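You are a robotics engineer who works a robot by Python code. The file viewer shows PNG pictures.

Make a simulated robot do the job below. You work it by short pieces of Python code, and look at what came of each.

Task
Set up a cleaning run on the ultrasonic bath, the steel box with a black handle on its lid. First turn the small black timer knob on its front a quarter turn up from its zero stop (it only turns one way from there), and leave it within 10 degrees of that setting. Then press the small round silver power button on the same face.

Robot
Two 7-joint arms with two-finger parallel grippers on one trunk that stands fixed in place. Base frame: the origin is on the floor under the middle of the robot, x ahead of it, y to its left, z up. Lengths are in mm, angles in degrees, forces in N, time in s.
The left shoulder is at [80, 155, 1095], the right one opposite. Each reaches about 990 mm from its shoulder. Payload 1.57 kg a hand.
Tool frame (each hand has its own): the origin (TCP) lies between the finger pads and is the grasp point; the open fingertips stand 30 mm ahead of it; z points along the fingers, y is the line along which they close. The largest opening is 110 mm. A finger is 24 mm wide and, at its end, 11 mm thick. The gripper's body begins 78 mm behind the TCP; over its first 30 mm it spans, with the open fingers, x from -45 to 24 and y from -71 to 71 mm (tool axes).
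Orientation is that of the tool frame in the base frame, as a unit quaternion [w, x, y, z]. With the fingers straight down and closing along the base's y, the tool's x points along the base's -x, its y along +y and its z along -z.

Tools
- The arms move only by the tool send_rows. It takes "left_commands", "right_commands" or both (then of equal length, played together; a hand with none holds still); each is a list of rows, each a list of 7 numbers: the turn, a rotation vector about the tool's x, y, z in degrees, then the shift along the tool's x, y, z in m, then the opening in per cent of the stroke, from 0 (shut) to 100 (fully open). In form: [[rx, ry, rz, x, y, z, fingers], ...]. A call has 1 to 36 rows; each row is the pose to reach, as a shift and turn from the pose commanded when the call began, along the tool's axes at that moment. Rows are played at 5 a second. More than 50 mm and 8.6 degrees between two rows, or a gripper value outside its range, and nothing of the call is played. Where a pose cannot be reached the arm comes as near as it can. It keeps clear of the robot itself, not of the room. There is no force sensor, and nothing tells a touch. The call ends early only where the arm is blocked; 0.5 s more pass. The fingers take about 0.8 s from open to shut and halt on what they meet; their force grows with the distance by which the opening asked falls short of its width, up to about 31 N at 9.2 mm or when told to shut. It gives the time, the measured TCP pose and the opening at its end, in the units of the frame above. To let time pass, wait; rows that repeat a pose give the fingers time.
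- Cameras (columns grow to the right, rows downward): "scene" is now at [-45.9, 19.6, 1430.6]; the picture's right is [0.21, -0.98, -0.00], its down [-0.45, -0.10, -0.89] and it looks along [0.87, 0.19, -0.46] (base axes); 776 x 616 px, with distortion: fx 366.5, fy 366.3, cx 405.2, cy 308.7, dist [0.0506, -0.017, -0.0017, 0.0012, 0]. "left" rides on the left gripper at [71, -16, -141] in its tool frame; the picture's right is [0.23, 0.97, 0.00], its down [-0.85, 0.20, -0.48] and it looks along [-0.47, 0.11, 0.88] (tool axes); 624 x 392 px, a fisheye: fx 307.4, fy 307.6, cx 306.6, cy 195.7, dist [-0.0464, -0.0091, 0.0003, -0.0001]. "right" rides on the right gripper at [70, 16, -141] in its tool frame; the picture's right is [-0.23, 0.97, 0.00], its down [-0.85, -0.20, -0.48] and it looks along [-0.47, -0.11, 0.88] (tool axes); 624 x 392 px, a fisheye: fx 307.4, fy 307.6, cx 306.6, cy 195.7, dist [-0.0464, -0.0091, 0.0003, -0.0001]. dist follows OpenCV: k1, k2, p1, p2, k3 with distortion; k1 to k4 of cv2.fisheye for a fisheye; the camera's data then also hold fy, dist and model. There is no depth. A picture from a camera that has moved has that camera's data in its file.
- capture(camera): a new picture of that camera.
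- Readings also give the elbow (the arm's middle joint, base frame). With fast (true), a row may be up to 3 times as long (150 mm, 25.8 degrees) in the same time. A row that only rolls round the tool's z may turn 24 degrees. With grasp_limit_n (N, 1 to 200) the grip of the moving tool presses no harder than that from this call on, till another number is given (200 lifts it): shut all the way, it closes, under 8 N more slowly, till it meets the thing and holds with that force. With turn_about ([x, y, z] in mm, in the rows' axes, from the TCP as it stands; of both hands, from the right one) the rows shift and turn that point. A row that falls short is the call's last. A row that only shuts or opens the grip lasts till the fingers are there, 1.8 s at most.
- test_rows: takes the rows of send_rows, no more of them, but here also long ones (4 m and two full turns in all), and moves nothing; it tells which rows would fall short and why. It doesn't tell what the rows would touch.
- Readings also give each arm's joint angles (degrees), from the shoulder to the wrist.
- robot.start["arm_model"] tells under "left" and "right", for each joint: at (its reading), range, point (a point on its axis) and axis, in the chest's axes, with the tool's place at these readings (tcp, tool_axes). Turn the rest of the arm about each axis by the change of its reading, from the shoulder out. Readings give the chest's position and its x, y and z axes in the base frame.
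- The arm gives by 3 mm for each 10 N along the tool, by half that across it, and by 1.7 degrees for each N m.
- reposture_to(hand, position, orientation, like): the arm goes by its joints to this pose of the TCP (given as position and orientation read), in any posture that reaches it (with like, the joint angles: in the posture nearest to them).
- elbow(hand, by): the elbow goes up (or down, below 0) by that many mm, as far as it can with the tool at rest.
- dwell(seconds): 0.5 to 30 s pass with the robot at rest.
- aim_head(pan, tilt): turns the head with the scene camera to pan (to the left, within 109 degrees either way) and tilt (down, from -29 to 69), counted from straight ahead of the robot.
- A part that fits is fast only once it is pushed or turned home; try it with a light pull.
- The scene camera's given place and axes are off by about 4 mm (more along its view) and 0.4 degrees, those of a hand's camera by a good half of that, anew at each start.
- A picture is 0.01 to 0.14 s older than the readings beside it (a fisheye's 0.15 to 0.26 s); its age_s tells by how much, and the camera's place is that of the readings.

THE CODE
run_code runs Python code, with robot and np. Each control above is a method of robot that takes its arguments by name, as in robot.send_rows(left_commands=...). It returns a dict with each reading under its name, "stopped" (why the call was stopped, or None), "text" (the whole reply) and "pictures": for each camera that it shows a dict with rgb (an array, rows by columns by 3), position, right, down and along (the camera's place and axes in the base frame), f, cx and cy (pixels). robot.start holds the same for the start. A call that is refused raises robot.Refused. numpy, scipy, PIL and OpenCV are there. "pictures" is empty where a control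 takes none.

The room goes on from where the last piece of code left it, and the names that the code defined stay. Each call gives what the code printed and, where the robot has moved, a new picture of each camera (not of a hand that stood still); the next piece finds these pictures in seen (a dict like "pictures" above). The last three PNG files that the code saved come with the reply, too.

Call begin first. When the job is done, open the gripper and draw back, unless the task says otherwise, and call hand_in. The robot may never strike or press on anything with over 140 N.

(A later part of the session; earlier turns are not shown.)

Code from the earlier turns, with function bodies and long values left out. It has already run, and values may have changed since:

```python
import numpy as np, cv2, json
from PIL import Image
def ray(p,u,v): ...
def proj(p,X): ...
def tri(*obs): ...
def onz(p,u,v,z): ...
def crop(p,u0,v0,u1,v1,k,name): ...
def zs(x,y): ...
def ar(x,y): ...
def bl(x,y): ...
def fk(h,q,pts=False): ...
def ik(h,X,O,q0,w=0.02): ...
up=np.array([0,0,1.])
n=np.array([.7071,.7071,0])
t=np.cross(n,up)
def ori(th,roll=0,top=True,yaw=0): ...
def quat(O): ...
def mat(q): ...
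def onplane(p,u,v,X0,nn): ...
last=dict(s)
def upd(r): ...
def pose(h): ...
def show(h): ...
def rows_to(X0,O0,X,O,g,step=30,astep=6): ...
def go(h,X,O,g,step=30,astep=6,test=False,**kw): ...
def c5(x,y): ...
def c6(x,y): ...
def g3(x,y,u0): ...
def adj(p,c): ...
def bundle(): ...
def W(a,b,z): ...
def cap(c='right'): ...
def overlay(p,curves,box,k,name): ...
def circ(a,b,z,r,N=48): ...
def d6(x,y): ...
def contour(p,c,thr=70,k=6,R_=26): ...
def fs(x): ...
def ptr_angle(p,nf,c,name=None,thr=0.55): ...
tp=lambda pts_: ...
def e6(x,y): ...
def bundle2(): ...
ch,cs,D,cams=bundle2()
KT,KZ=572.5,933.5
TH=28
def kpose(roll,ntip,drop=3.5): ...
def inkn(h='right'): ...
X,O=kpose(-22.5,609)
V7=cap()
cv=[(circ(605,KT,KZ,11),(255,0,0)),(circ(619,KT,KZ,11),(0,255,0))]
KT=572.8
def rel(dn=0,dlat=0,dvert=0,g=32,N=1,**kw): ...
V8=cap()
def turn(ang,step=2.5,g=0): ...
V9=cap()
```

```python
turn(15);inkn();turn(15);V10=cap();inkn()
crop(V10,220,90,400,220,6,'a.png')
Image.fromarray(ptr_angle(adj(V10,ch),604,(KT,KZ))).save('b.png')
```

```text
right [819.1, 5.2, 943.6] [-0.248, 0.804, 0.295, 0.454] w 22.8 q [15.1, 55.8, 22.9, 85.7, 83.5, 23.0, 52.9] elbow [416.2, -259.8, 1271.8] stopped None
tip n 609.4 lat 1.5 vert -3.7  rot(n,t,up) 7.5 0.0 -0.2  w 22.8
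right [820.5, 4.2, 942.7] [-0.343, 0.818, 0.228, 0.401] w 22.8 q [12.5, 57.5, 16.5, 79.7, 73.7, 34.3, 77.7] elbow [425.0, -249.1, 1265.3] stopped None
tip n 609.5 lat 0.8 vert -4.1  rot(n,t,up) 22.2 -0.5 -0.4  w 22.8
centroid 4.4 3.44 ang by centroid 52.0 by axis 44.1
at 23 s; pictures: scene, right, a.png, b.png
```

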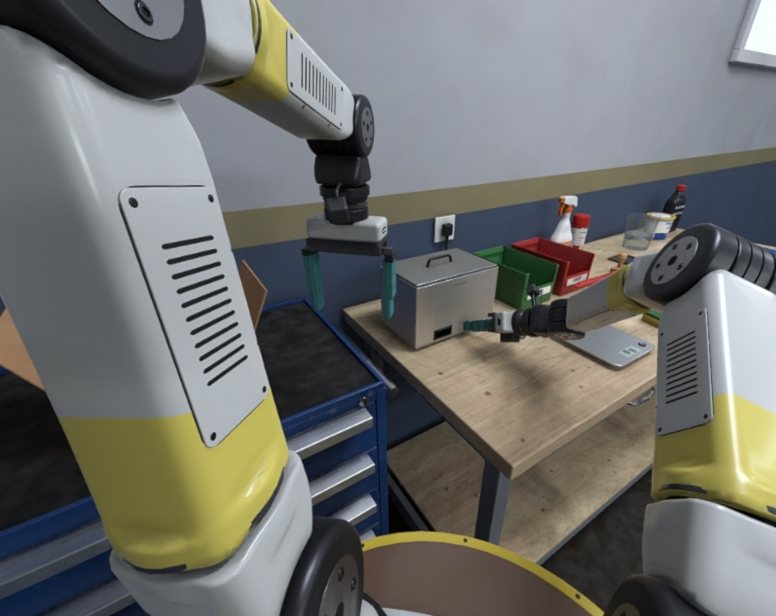

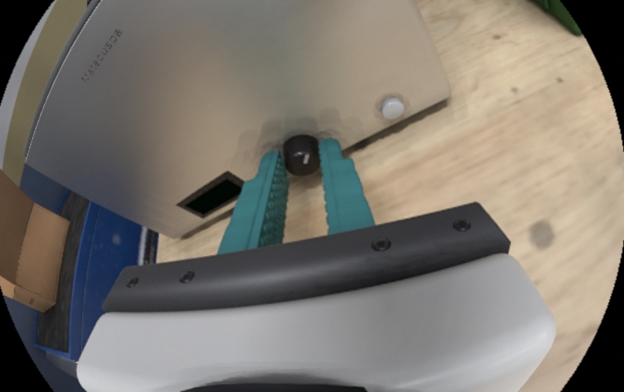

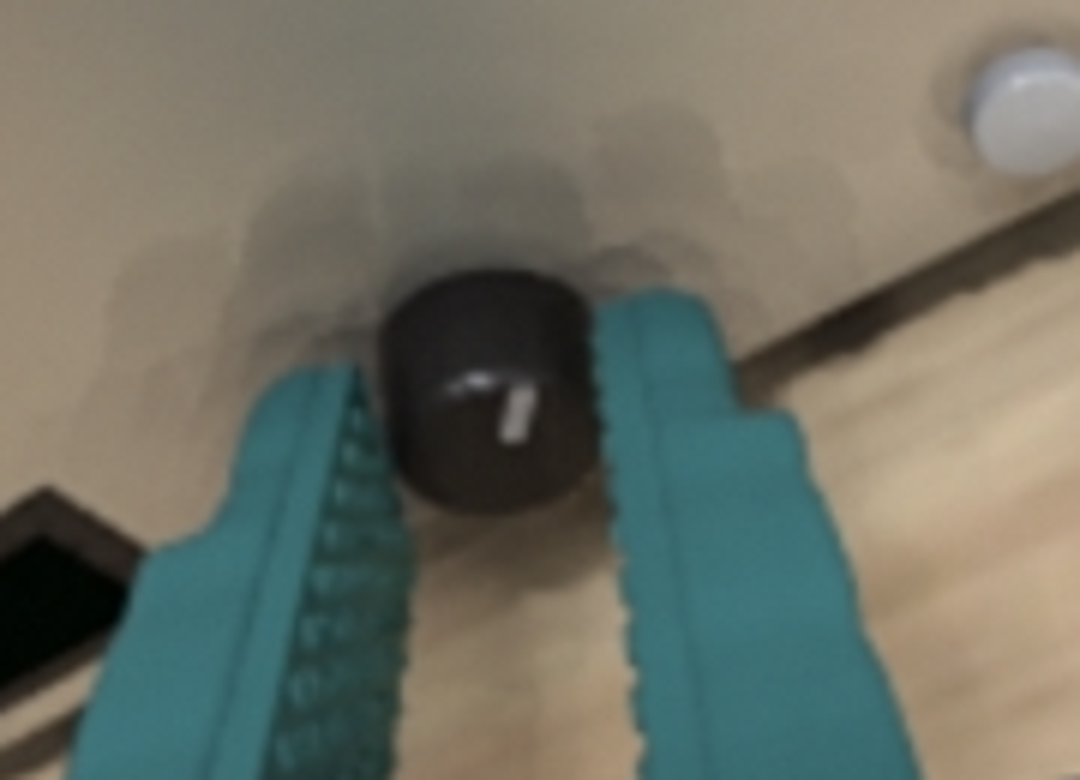

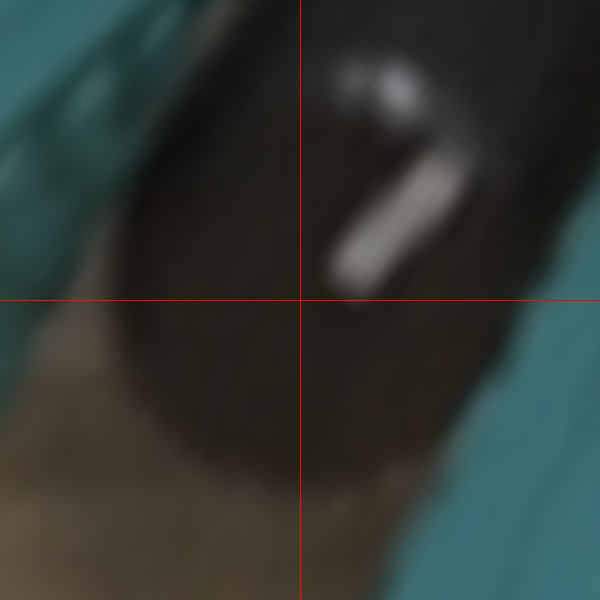

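```python
upd(robot.send_rows(right_commands=[[0,0,0,0,0,0,33]]*3));show('right');inkn()
assert last['right_gripper_width']>32
turn(-45,step=3,g=33);V11=cap();inkn()
crop(V11,220,90,400,220,6,'a.png')
Image.fromarray(ptr_angle(adj(V11,ch),604,(KT,KZ))).save('b.png')
```

```text
right [820.5, 4.9, 942.9] [-0.348, 0.818, 0.228, 0.399] w 36.5 q [12.5, 57.7, 16.4, 79.5, 73.7, 34.8, 77.9] elbow [425.2, -250.3, 1262.1] stopped None
tip n 610.0 lat 0.1 vert -4.1  rot(n,t,up) 22.8 -0.5 -0.1  w 36.5
right [815.2, 10.7, 942.4] [-0.038, 0.74, 0.413, 0.53] w 36.5 q [1.0, 50.9, 7.0, 96.2, 138.0, 28.7, -14.1] elbow [407.8, -188.1, 1308.9] stopped None
tip n 610.4 lat -0.2 vert -4.5  rot(n,t,up) -22.4 -0.0 -0.4  w 36.5
centroid 4.99 2.73 ang by centroid 61.3 by axis 44.4
at 28 s; pictures: scene, right, a.png, b.png
```

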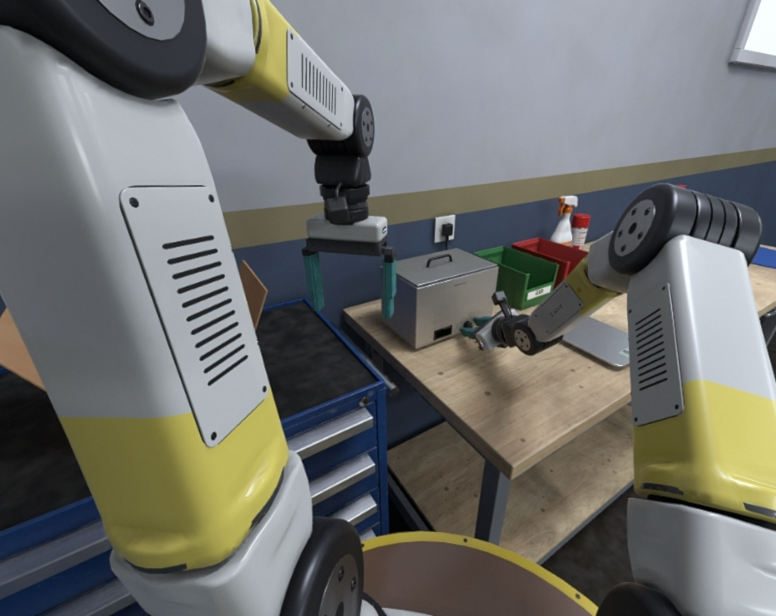

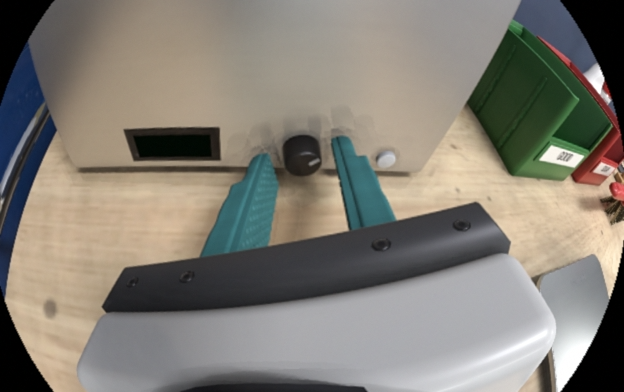

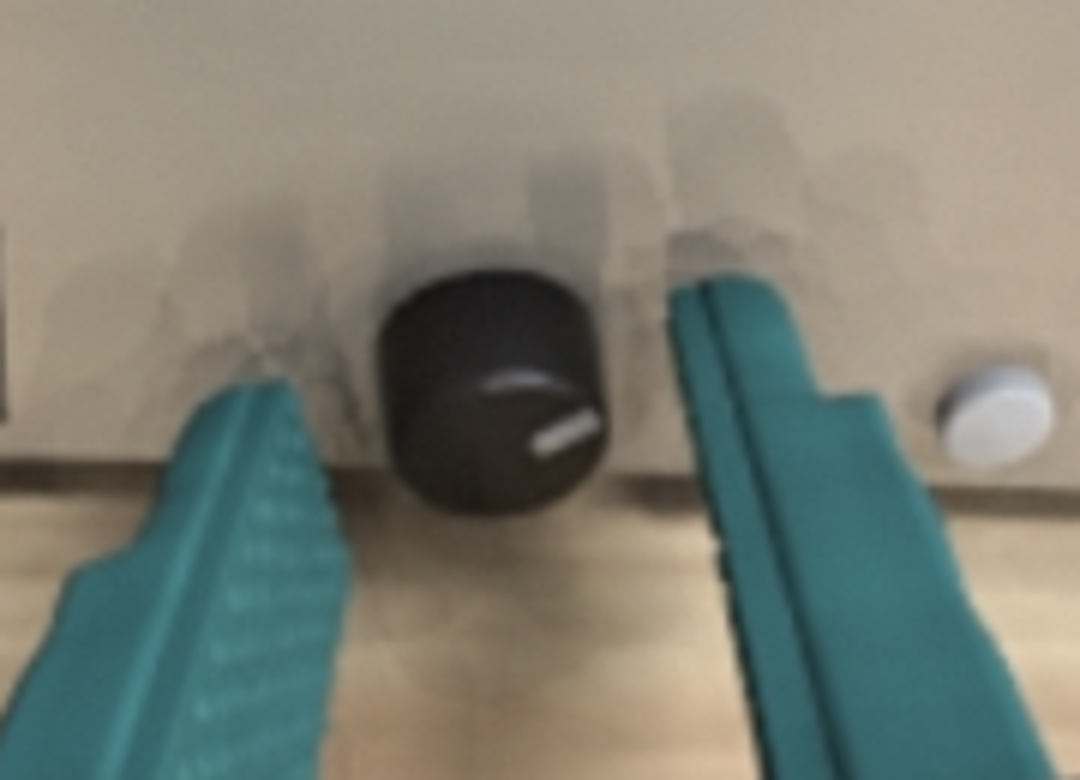

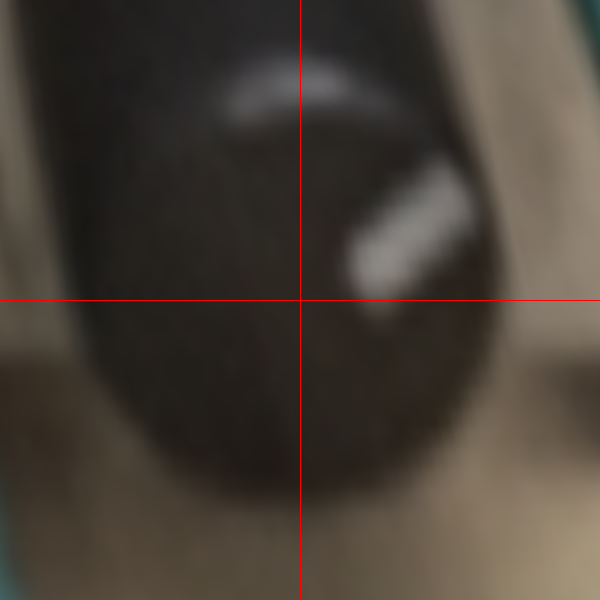

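```python
upd(robot.send_rows(right_commands=[[0,0,0,0,0,0,0]]*3,grasp_limit_n=10));show('right')
V12=cap();inkn()
assert 20<last['right_gripper_width']<25
turn(45);V13=cap();inkn()
crop(V12,220,90,400,220,6,'c.png');crop(V13,220,90,400,220,6,'a.png')
Image.fromarray(np.hstack([ptr_angle(adj(v,ch),604,(KT,KZ)) for v in (V12,V13)])).save('b.png')
```

```text
right [815.4, 11.0, 942.3] [-0.038, 0.742, 0.412, 0.528] w 22.8 q [1.1, 50.8, 7.3, 96.0, 137.5, 28.1, -13.7] elbow [407.8, -188.1, 1308.9] stopped None
tip n 610.7 lat -0.2 vert -4.6  rot(n,t,up) -22.2 -0.4 -0.4  w 22.8
right [821.1, 3.9, 942.7] [-0.345, 0.817, 0.229, 0.402] w 22.8 q [15.0, 58.3, 20.8, 79.7, 70.4, 32.0, 78.6] elbow [426.6, -258.1, 1258.5] stopped None
tip n 609.8 lat 1.3 vert -3.8  rot(n,t,up) 22.3 -0.3 -0.2  w 22.6
centroid 4.26 0.66 ang by centroid 81.1 by axis 34.6
centroid 5.75 -2.06 ang by centroid 109.7 by axis 81.1
at 34 s; pictures: scene, right, c.png, a.png, b.png
```

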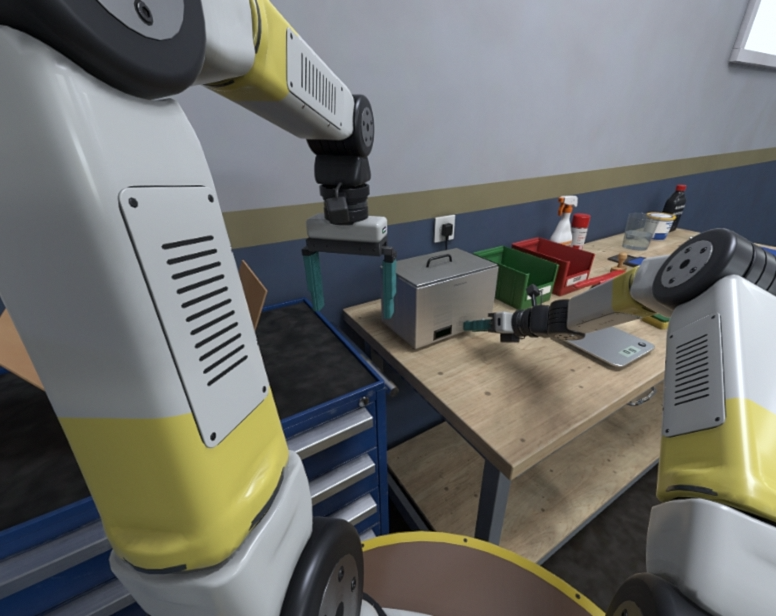

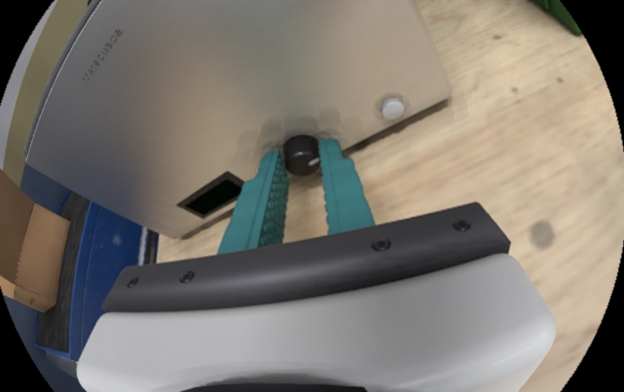

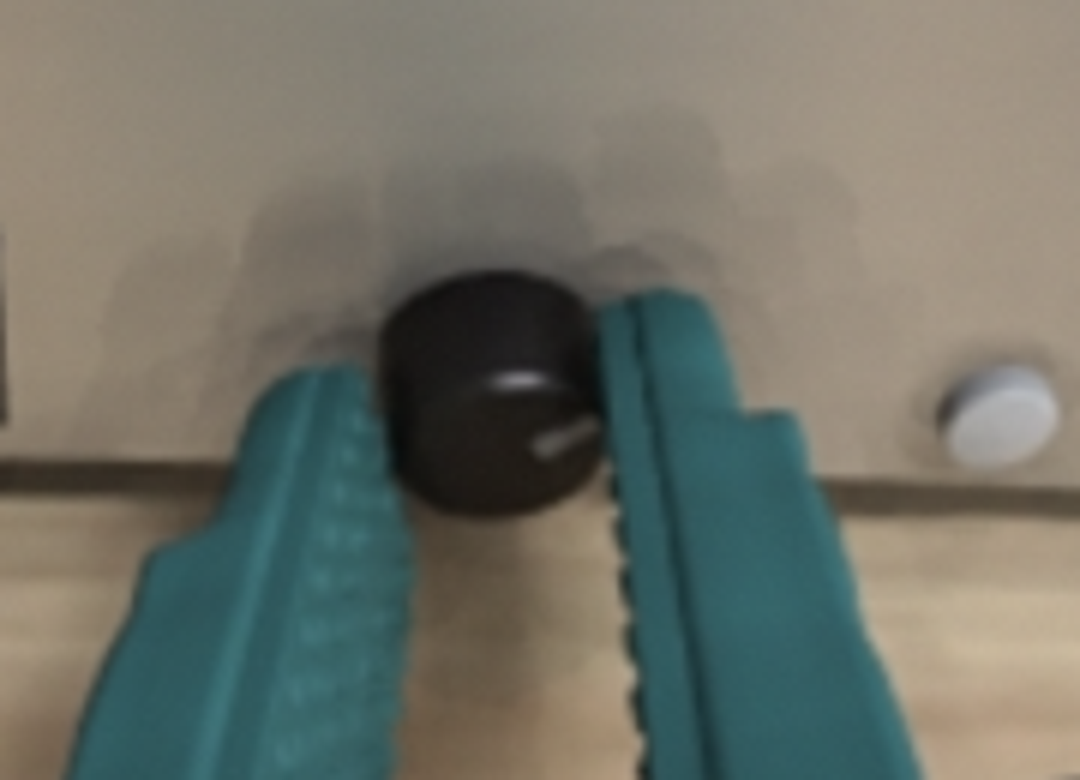

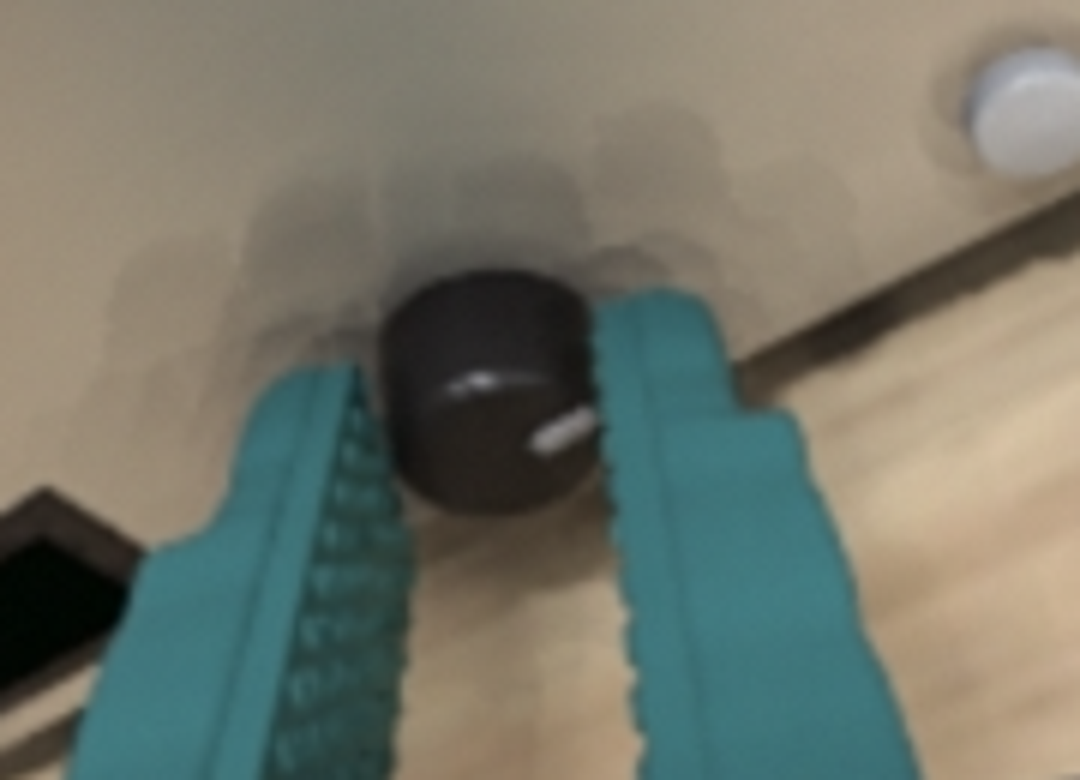

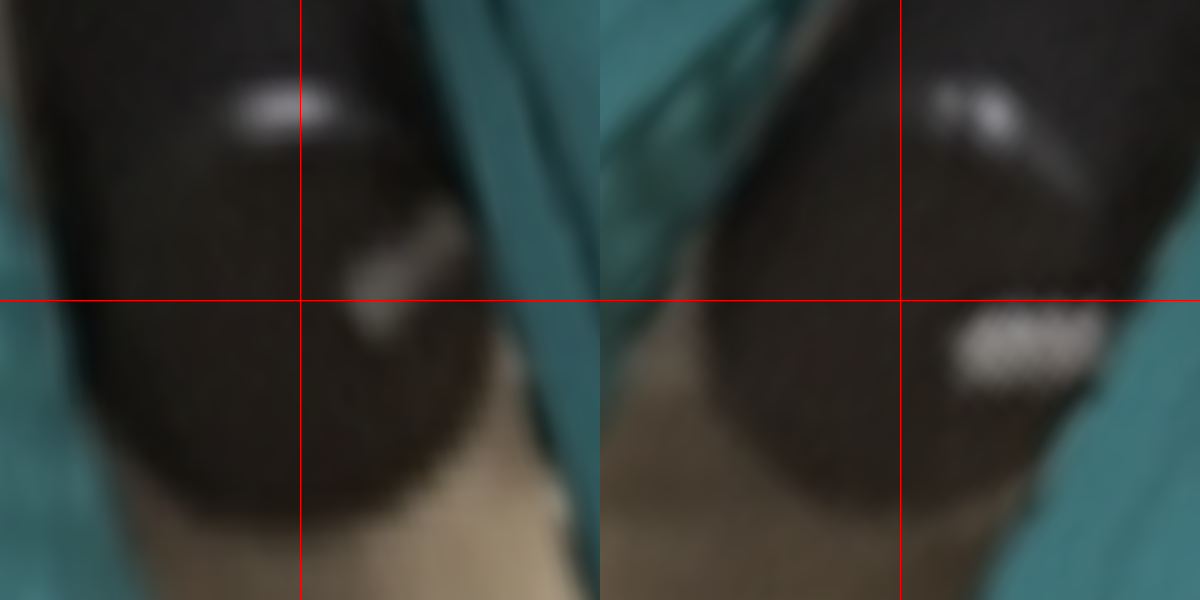

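```python
upd(robot.send_rows(right_commands=[[0,0,0,0,0,0,36]]*3));inkn()
assert last['right_gripper_width']>32
rel(dn=-30,g=36,N=4);inkn()
O=ori(12);X=W(604,KT,KZ)-65*O[:,2]+24*up;print(X)
go('right',X,O,70,step=10,astep=4);V14=cap()
crop(V14,220,110,420,240,6,'a.png')
Image.fromarray(ptr_angle(adj(V14,ch),604,(KT,KZ),thr=.4)).save('b.png')
```

```text
tip n 611.0 lat -1.1 vert -3.3  rot(n,t,up) 22.4 -0.4 0.3  w 39.9
tip n 580.6 lat 0.1 vert -4.8  rot(n,t,up) 22.4 -0.3 0.2  w 39.9
[787.2 -22.9 971. ]
right [786.7, -23.4, 972.8] [-0.241, 0.72, 0.294, 0.58] w 76.7 q [31.9, 58.7, 38.8, 99.0, 111.8, 29.9, 4.4] elbow [389.1, -346.3, 1245.8] stopped None
centroid 6.31 -0.24 ang by centroid 92.2 by axis 89.4
at 39 s; pictures: scene, right, a.png, b.png
```

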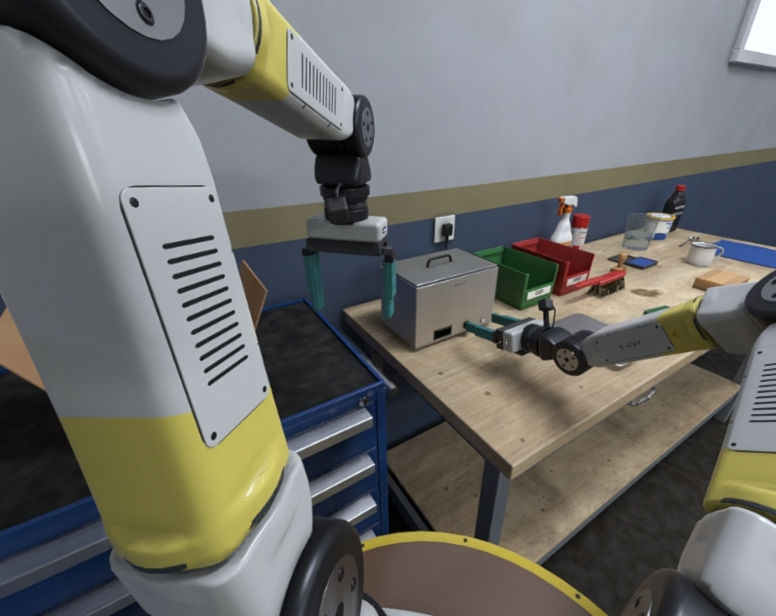

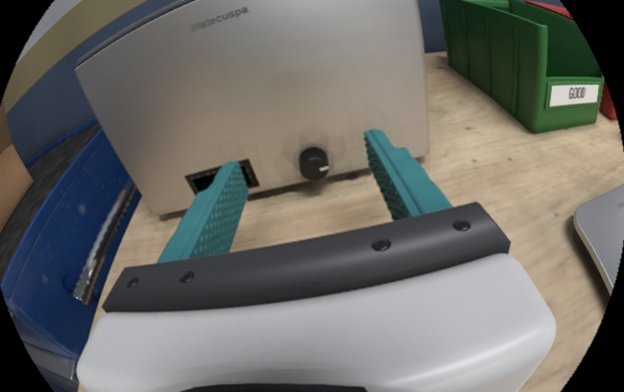

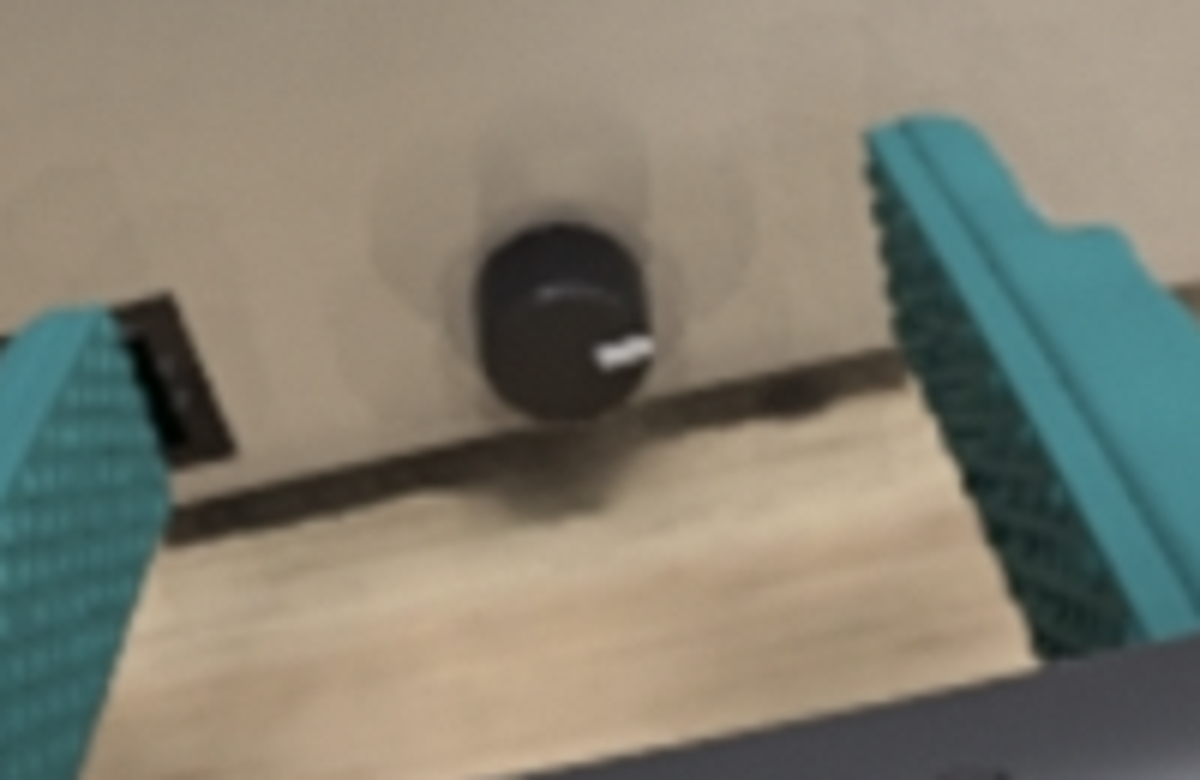

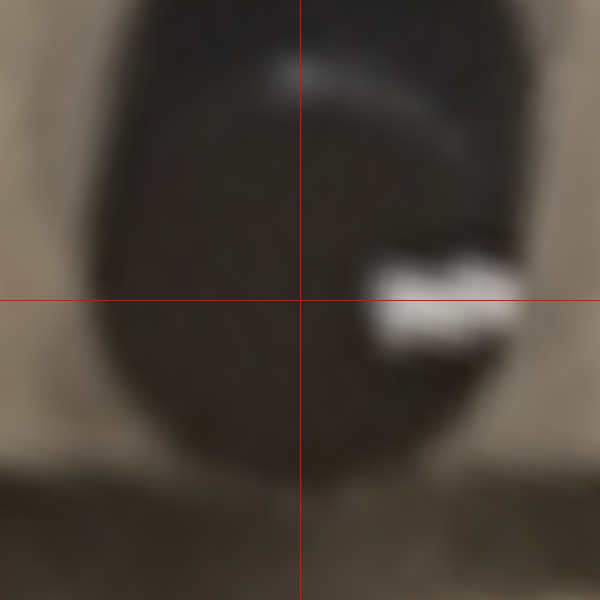

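```python
BT,BZ=634,928.5
def bpose(nedge,dz=2.0,th=25):
    O=ori(th);return W(nedge,BT,BZ+dz)-O@np.array([12,0,30.]),O
def edge():
    X,O=pose('right');e=X+O@np.array([12,0,30.]);b=X+O@np.array([-12,0,30.])
    print('edge n %.1f t %.1f z %.1f  low z %.1f'%(e@n,e@t,e[2],b[2]),last.get('stopped'));return e
X,O=bpose(585,12);go('right',X,O,0,step=12,astep=3)
X,O=bpose(600);go('right',X,O,0,step=4,astep=3);V15=cap();edge()
cv=[(circ(615.2,BT,BZ,7),(255,0,0))]
X,O=pose('right')
cv+=[(np.array([X+O@np.array([12,y,30.]) for y in range(-10,11,2)]),(255,255,0)),(np.array([X+O@np.array([12,0,30.])+n*k for k in range(0,16,3)]),(0,0,255))]
overlay(adj(V15,ch),cv,(240,90,370,190),8,'a.png')
```

```text
right [839.0, -57.3, 942.8] [-0.206, 0.779, 0.322, 0.498] w 58.6 q [24.4, 58.8, 29.9, 83.4, 79.0, 21.9, 43.6] elbow [408.6, -310.5, 1245.7] stopped None
right [852.0, -47.3, 930.2] [-0.205, 0.779, 0.324, 0.496] w 31.5 q [22.3, 60.9, 28.8, 80.2, 77.8, 21.8, 45.2] elbow [419.9, -296.5, 1232.7] stopped None
edge n 601.1 t 635.6 z 928.3  low z 906.5 None
at 43 s; pictures: scene, right, a.png
```

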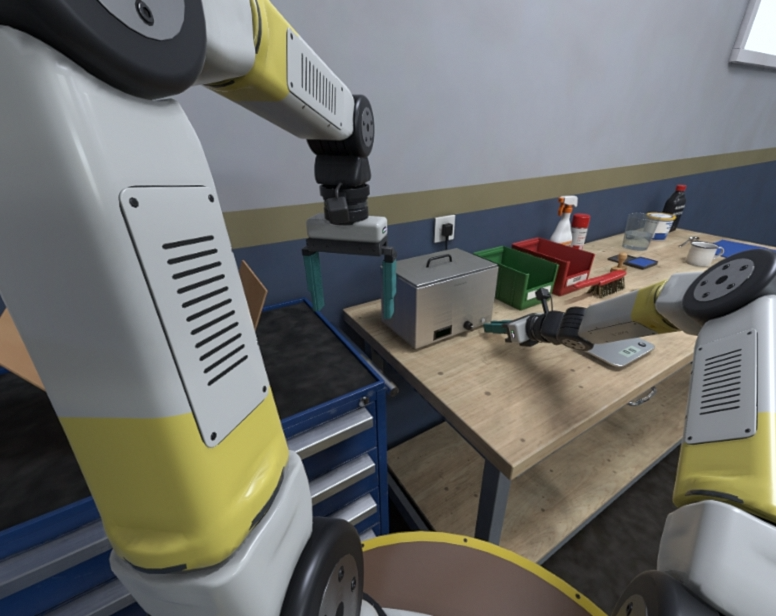

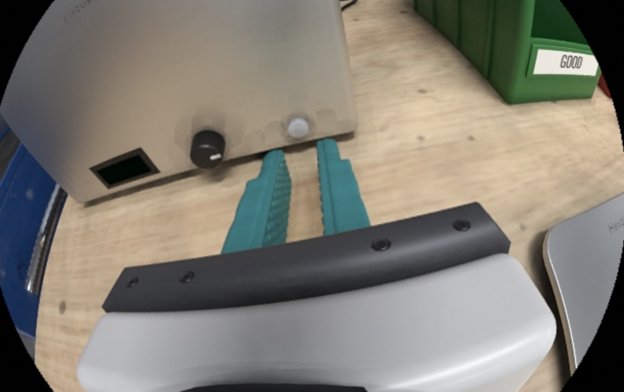

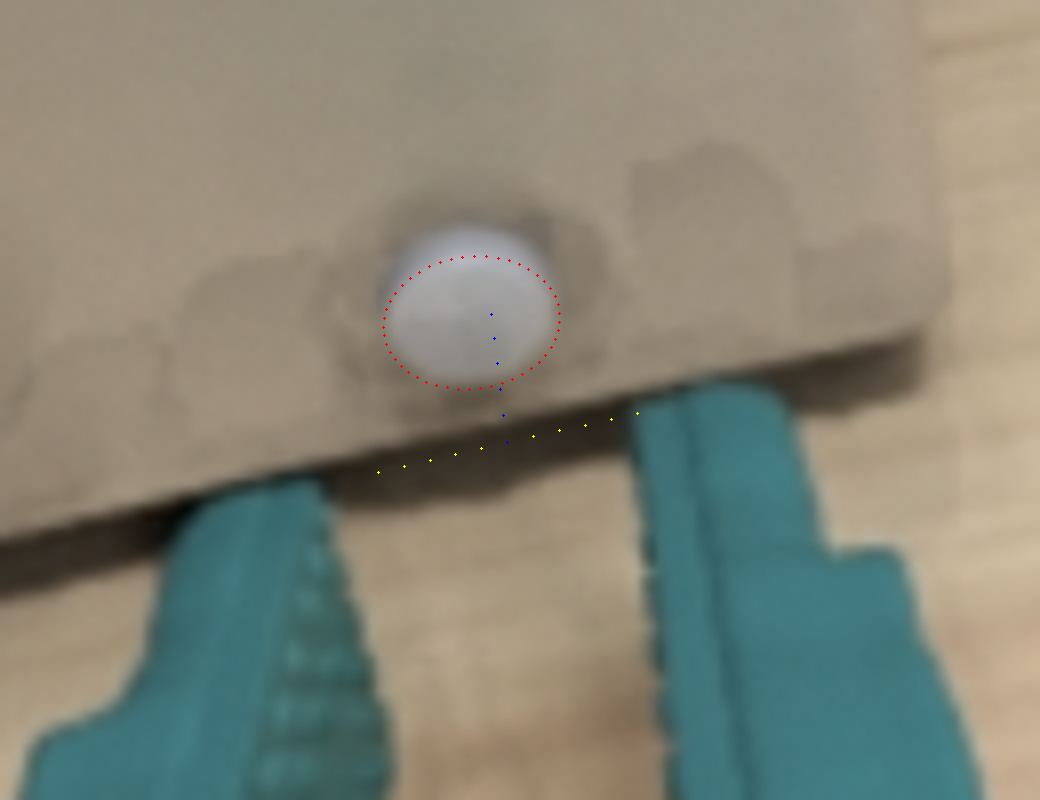

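```python
upd(robot.send_rows(right_commands=[[0,0,0,0,0,0,0]]*5,grasp_limit_n=20));show('right');edge()
def mv(d,N=2,g=0):
    X,O=pose('right');d=O.T@np.array(d,float)/1000
    return upd(robot.send_rows(right_commands=[[0,0,0,*map(float,d*i/N),g] for i in range(1,N+1)]))
mv(2*up+7*n,N=3);V16=cap();edge()
overlay(adj(V16,ch),[(circ(615.2,BT,BZ,7),(255,0,0))],(240,90,370,190),8,'a.png')
```

```text
right [850.6, -47.9, 930.7] [-0.206, 0.779, 0.323, 0.496] w 0.0 q [22.3, 60.8, 28.6, 80.3, 77.6, 22.2, 45.7] elbow [419.0, -297.8, 1235.5] stopped None
edge n 599.8 t 635.3 z 928.9  low z 907.1 None
edge n 607.6 t 634.3 z 932.4  low z 910.6 None
at 46 s; pictures: scene, right, a.png
```

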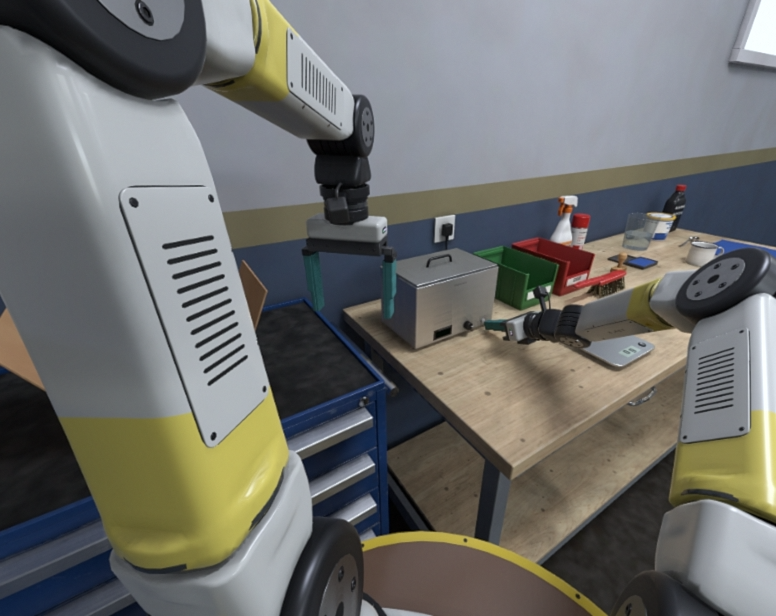

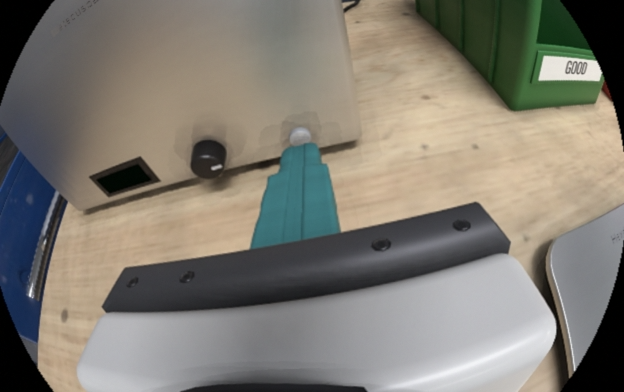

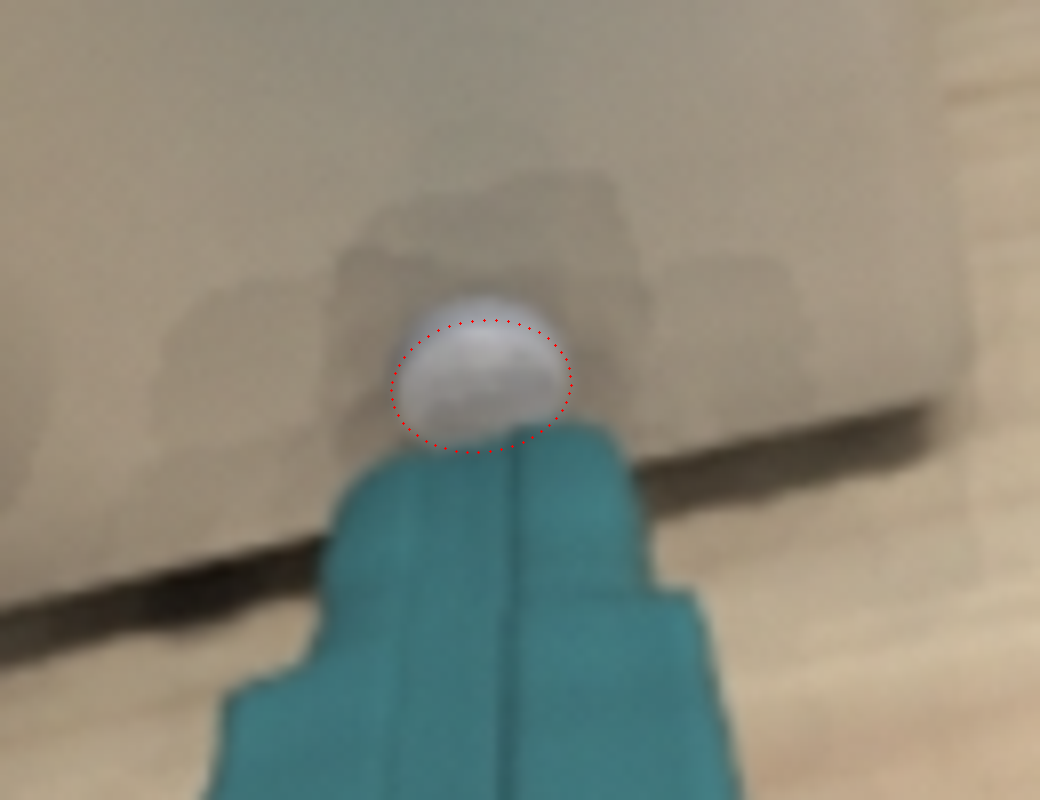

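```python
def tile(p):
    return np.array(Image.fromarray(p['rgb'][110:210,80:380]).resize((1200,400),Image.BICUBIC))
Ts=[];Vs=[]
for d in (5*n+1*t+0.7*up,2*n,1.5*n):
    mv(d);v=cap();edge();Vs.append(v);Ts.append(tile(v))
Image.fromarray(np.vstack(Ts)).save('a.png')
Image.fromarray(np.hstack([np.array(Image.fromarray(v['rgb'][120:165,280:325]).resize((450,450),Image.BICUBIC)) for v in Vs])).save('b.png')
```

```text
edge n 613.8 t 635.2 z 931.3  low z 909.5 None
edge n 615.1 t 634.6 z 932.0  low z 910.2 None
edge n 615.5 t 635.8 z 933.3  low z 911.5 None
at 50 s; pictures: scene, right, a.png, b.png
```

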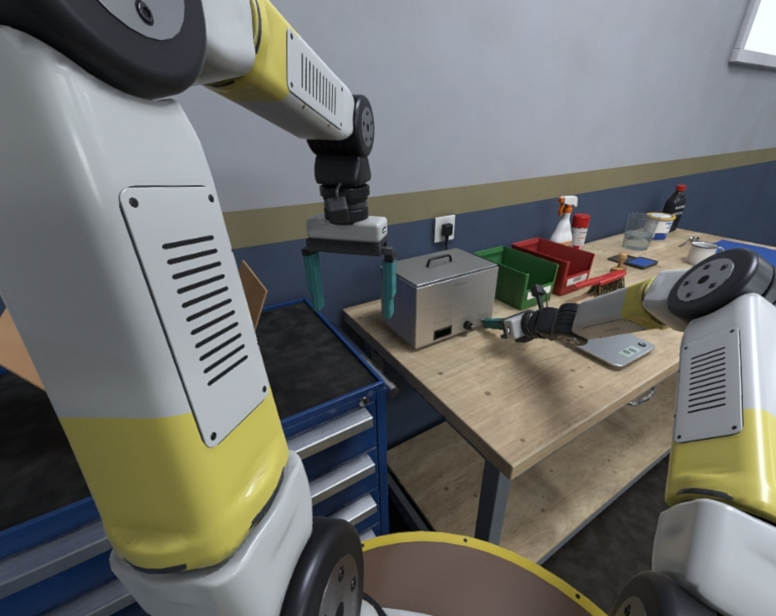

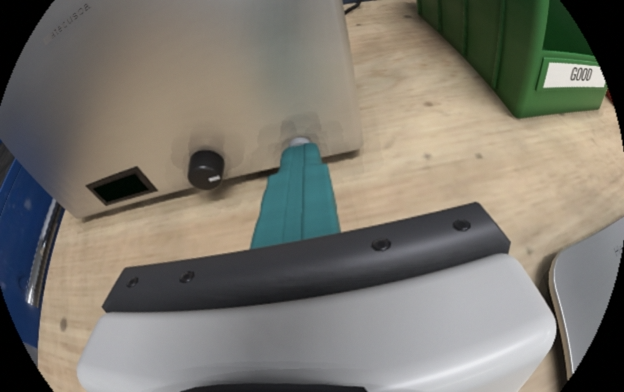

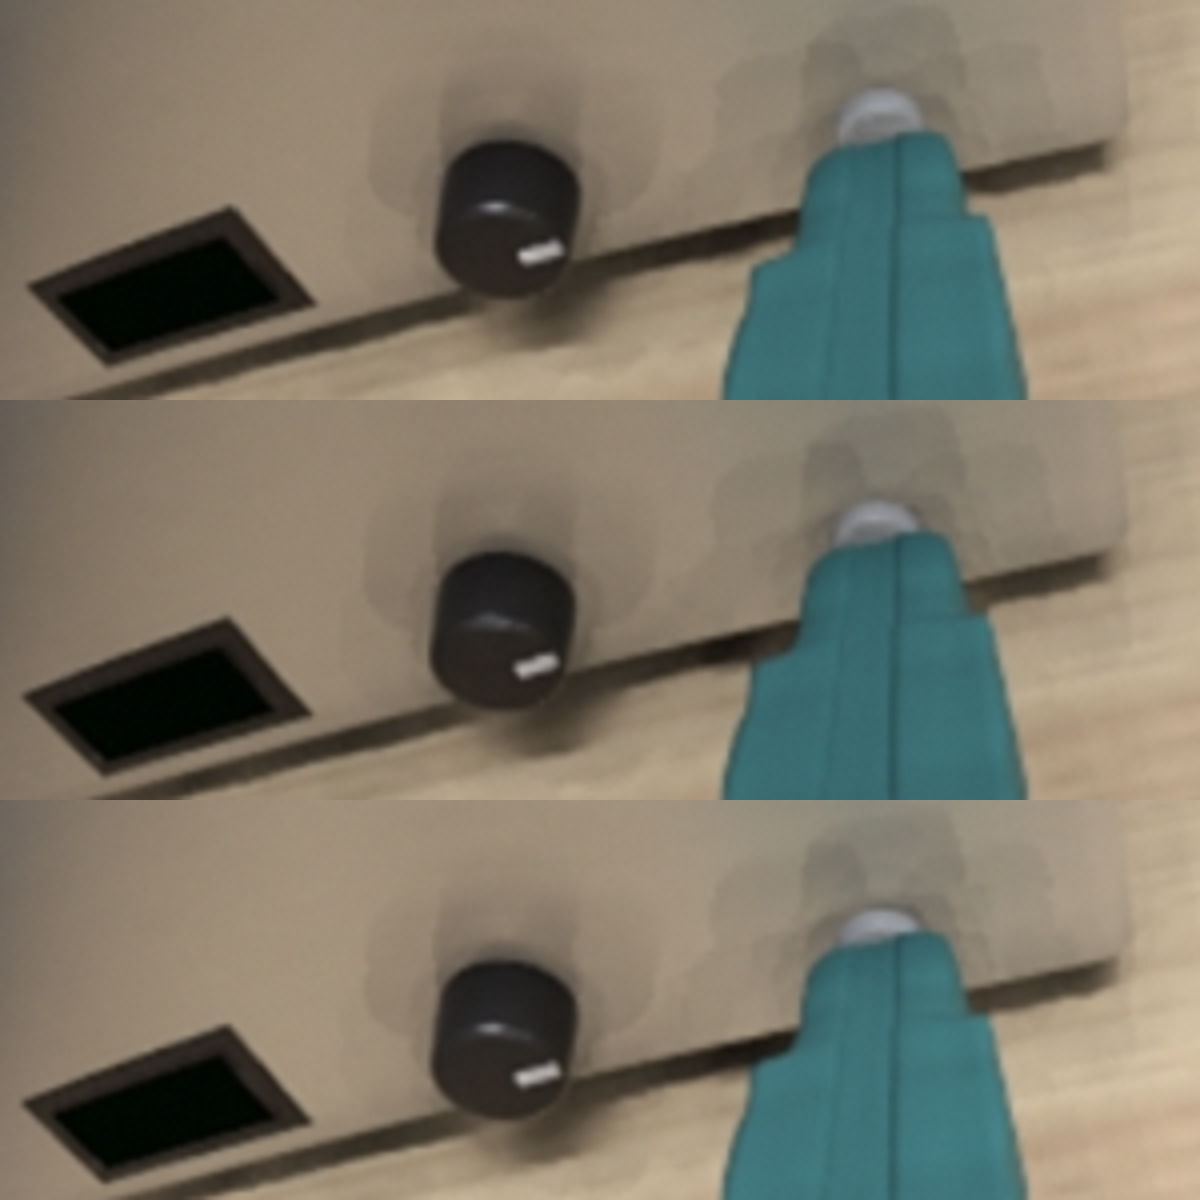

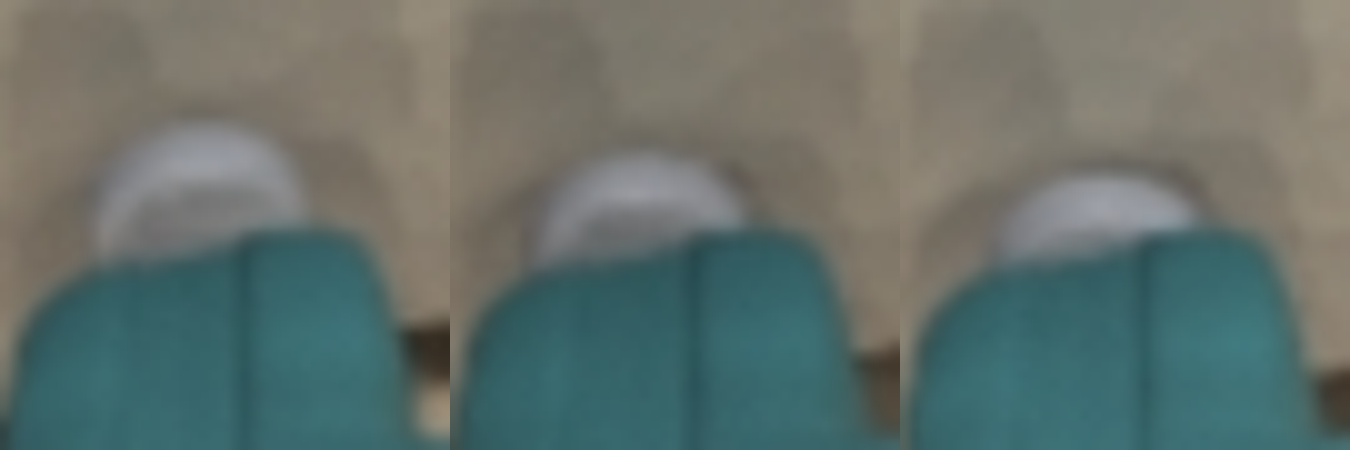

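```python
def shift(a,b,box):
    u0,v0,u1,v1=box;A=a['rgb'].astype(np.float32).mean(2);B=b['rgb'].astype(np.float32).mean(2)
    k=8;tm=cv2.resize(A[v0:v1,u0:u1],None,fx=k,fy=k,interpolation=cv2.INTER_CUBIC);im=cv2.resize(B[v0-12:v1+12,u0-12:u1+12],None,fx=k,fy=k,interpolation=cv2.INTER_CUBIC)
    m=cv2.minMaxLoc(cv2.matchTemplate(im,tm,cv2.TM_CCOEFF_NORMED))[3];return (m[0]/k-12,m[1]/k-12)
Vref=Vs[-1]
def push(ds):
    Ts=[];L=[]
    for d in ds:
        mv(d);v=cap();edge();Vs.append(v);L.append(v);Ts.append(tile(v))
        print('  knob shift',shift(Vref,v,(183,146,230,192)),'bin shift',shift(Vref,v,(535,55,600,100)),'display',v['rgb'][180:192,112:135].reshape(-1,3).mean(0))
        if v['rgb'][180:192,112:135].mean()>35: break
    Image.fromarray(np.vstack(Ts)).save('a.png')
    Image.fromarray(np.hstack([np.array(Image.fromarray(v['rgb'][120:165,280:325]).resize((450,450),Image.BICUBIC)) for v in L])).save('b.png')
push([-1.5*up+0.5*n,1.5*n,1.5*n])
```

```text
edge n 616.3 t 635.3 z 931.0  low z 909.2 None
  knob shift (-0.875, -0.875) bin shift (0.75, -0.875) display [1.2 7.4 2.2]
edge n 617.9 t 634.9 z 930.9  low z 909.1 None
  knob shift (-2.375, 0.125) bin shift (1.5, -0.625) display [1.4 6.9 2.1]
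edge n 618.5 t 636.4 z 930.3  low z 908.5 None
  knob shift (-2.875, 1.25) bin shift (2.125, 0.25) display [113.6 160.5 126.7]
at 54 s; pictures: scene, a.png, b.png
```

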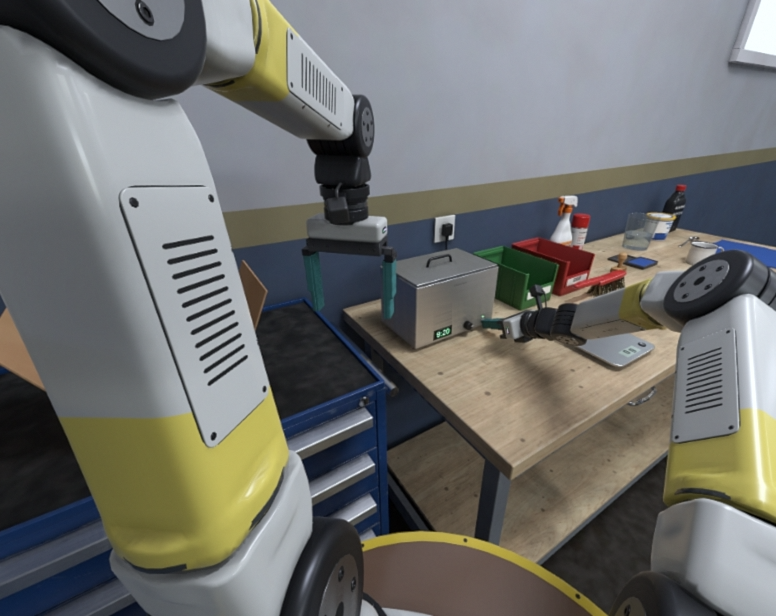

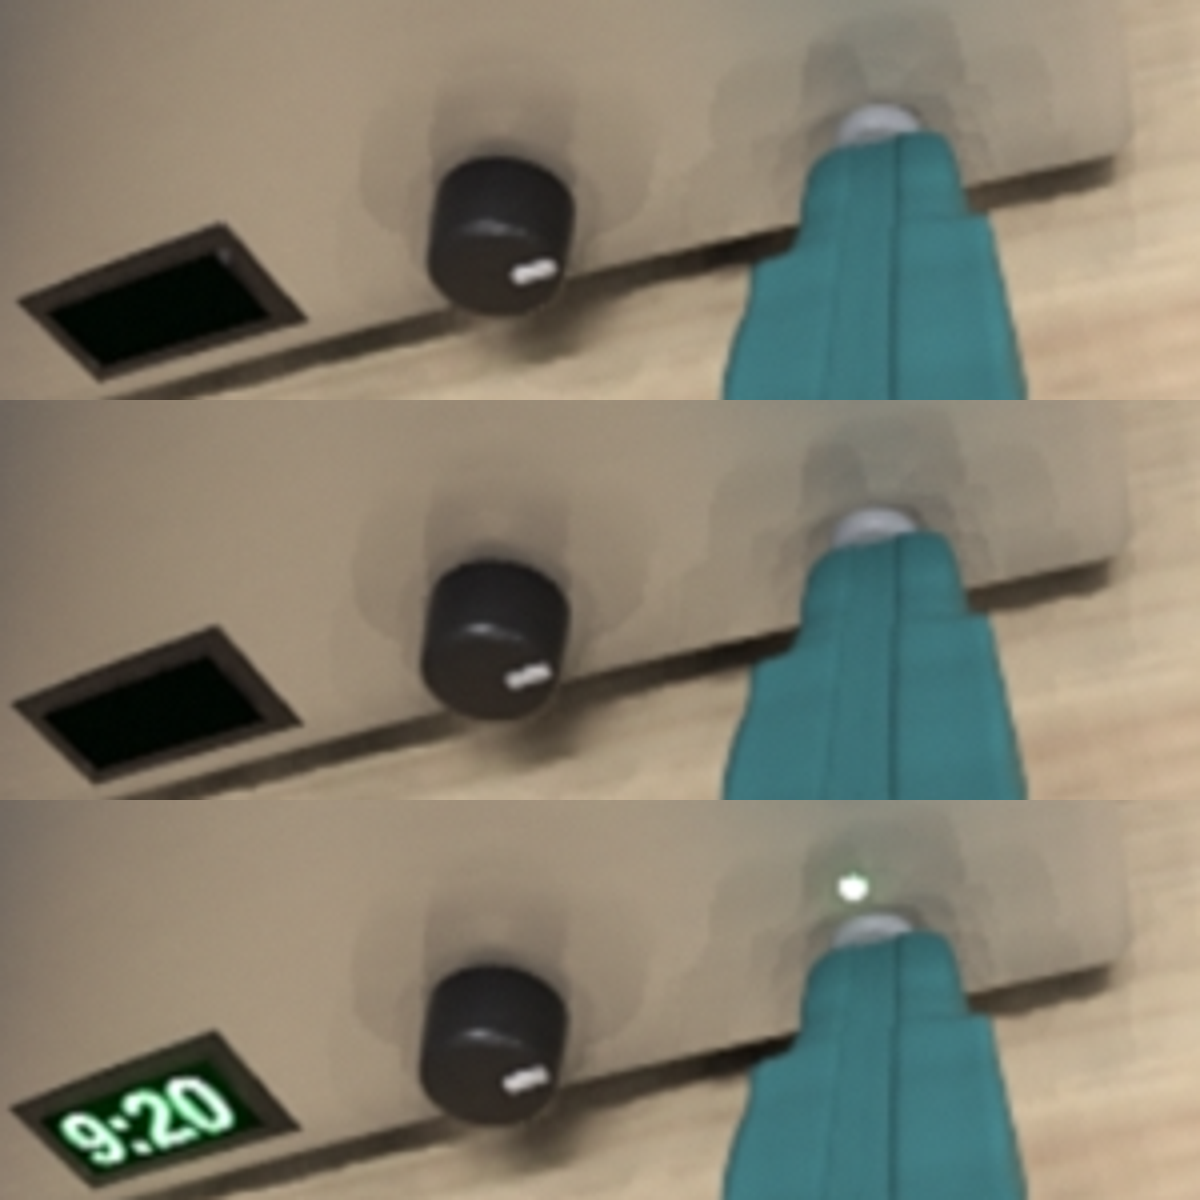

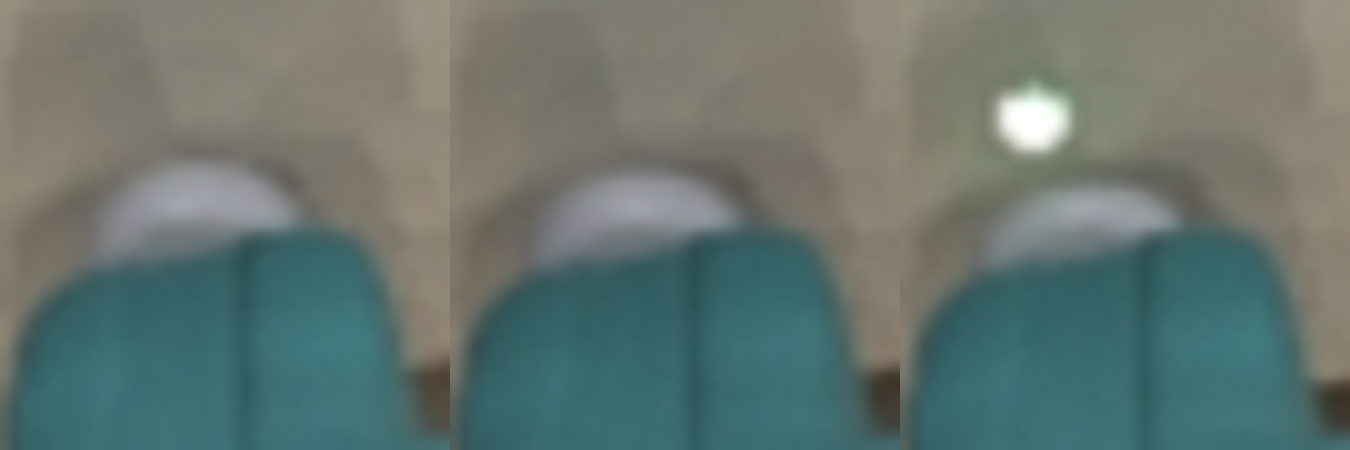

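```python
mv(-40*n+10*up,N=5);edge()
O=ori(12);X=W(604,KT,KZ)-80*O[:,2]+30*up
go('right',X,O,0,step=12,astep=3)
upd(robot.send_rows(right_commands=[[0,0,0,0,0,0,100]]*4,grasp_limit_n=200));V20=cap()
crop(V20,170,100,420,230,5,'a.png')
Image.fromarray(ptr_angle(adj(V20,ch),604,(KT,KZ),thr=.4)).save('b.png')
```

```text
edge n 578.4 t 636.4 z 941.3  low z 919.5 None
right [776.8, -32.0, 978.7] [-0.236, 0.718, 0.299, 0.582] w 0.0 q [36.1, 59.1, 43.5, 101.1, 111.4, 27.3, 1.2] elbow [377.9, -366.2, 1239.5] stopped None
centroid 5.12 3.07 ang by centroid 59.1 by axis 43.8
at 62 s; pictures: scene, right, a.png, b.png
```

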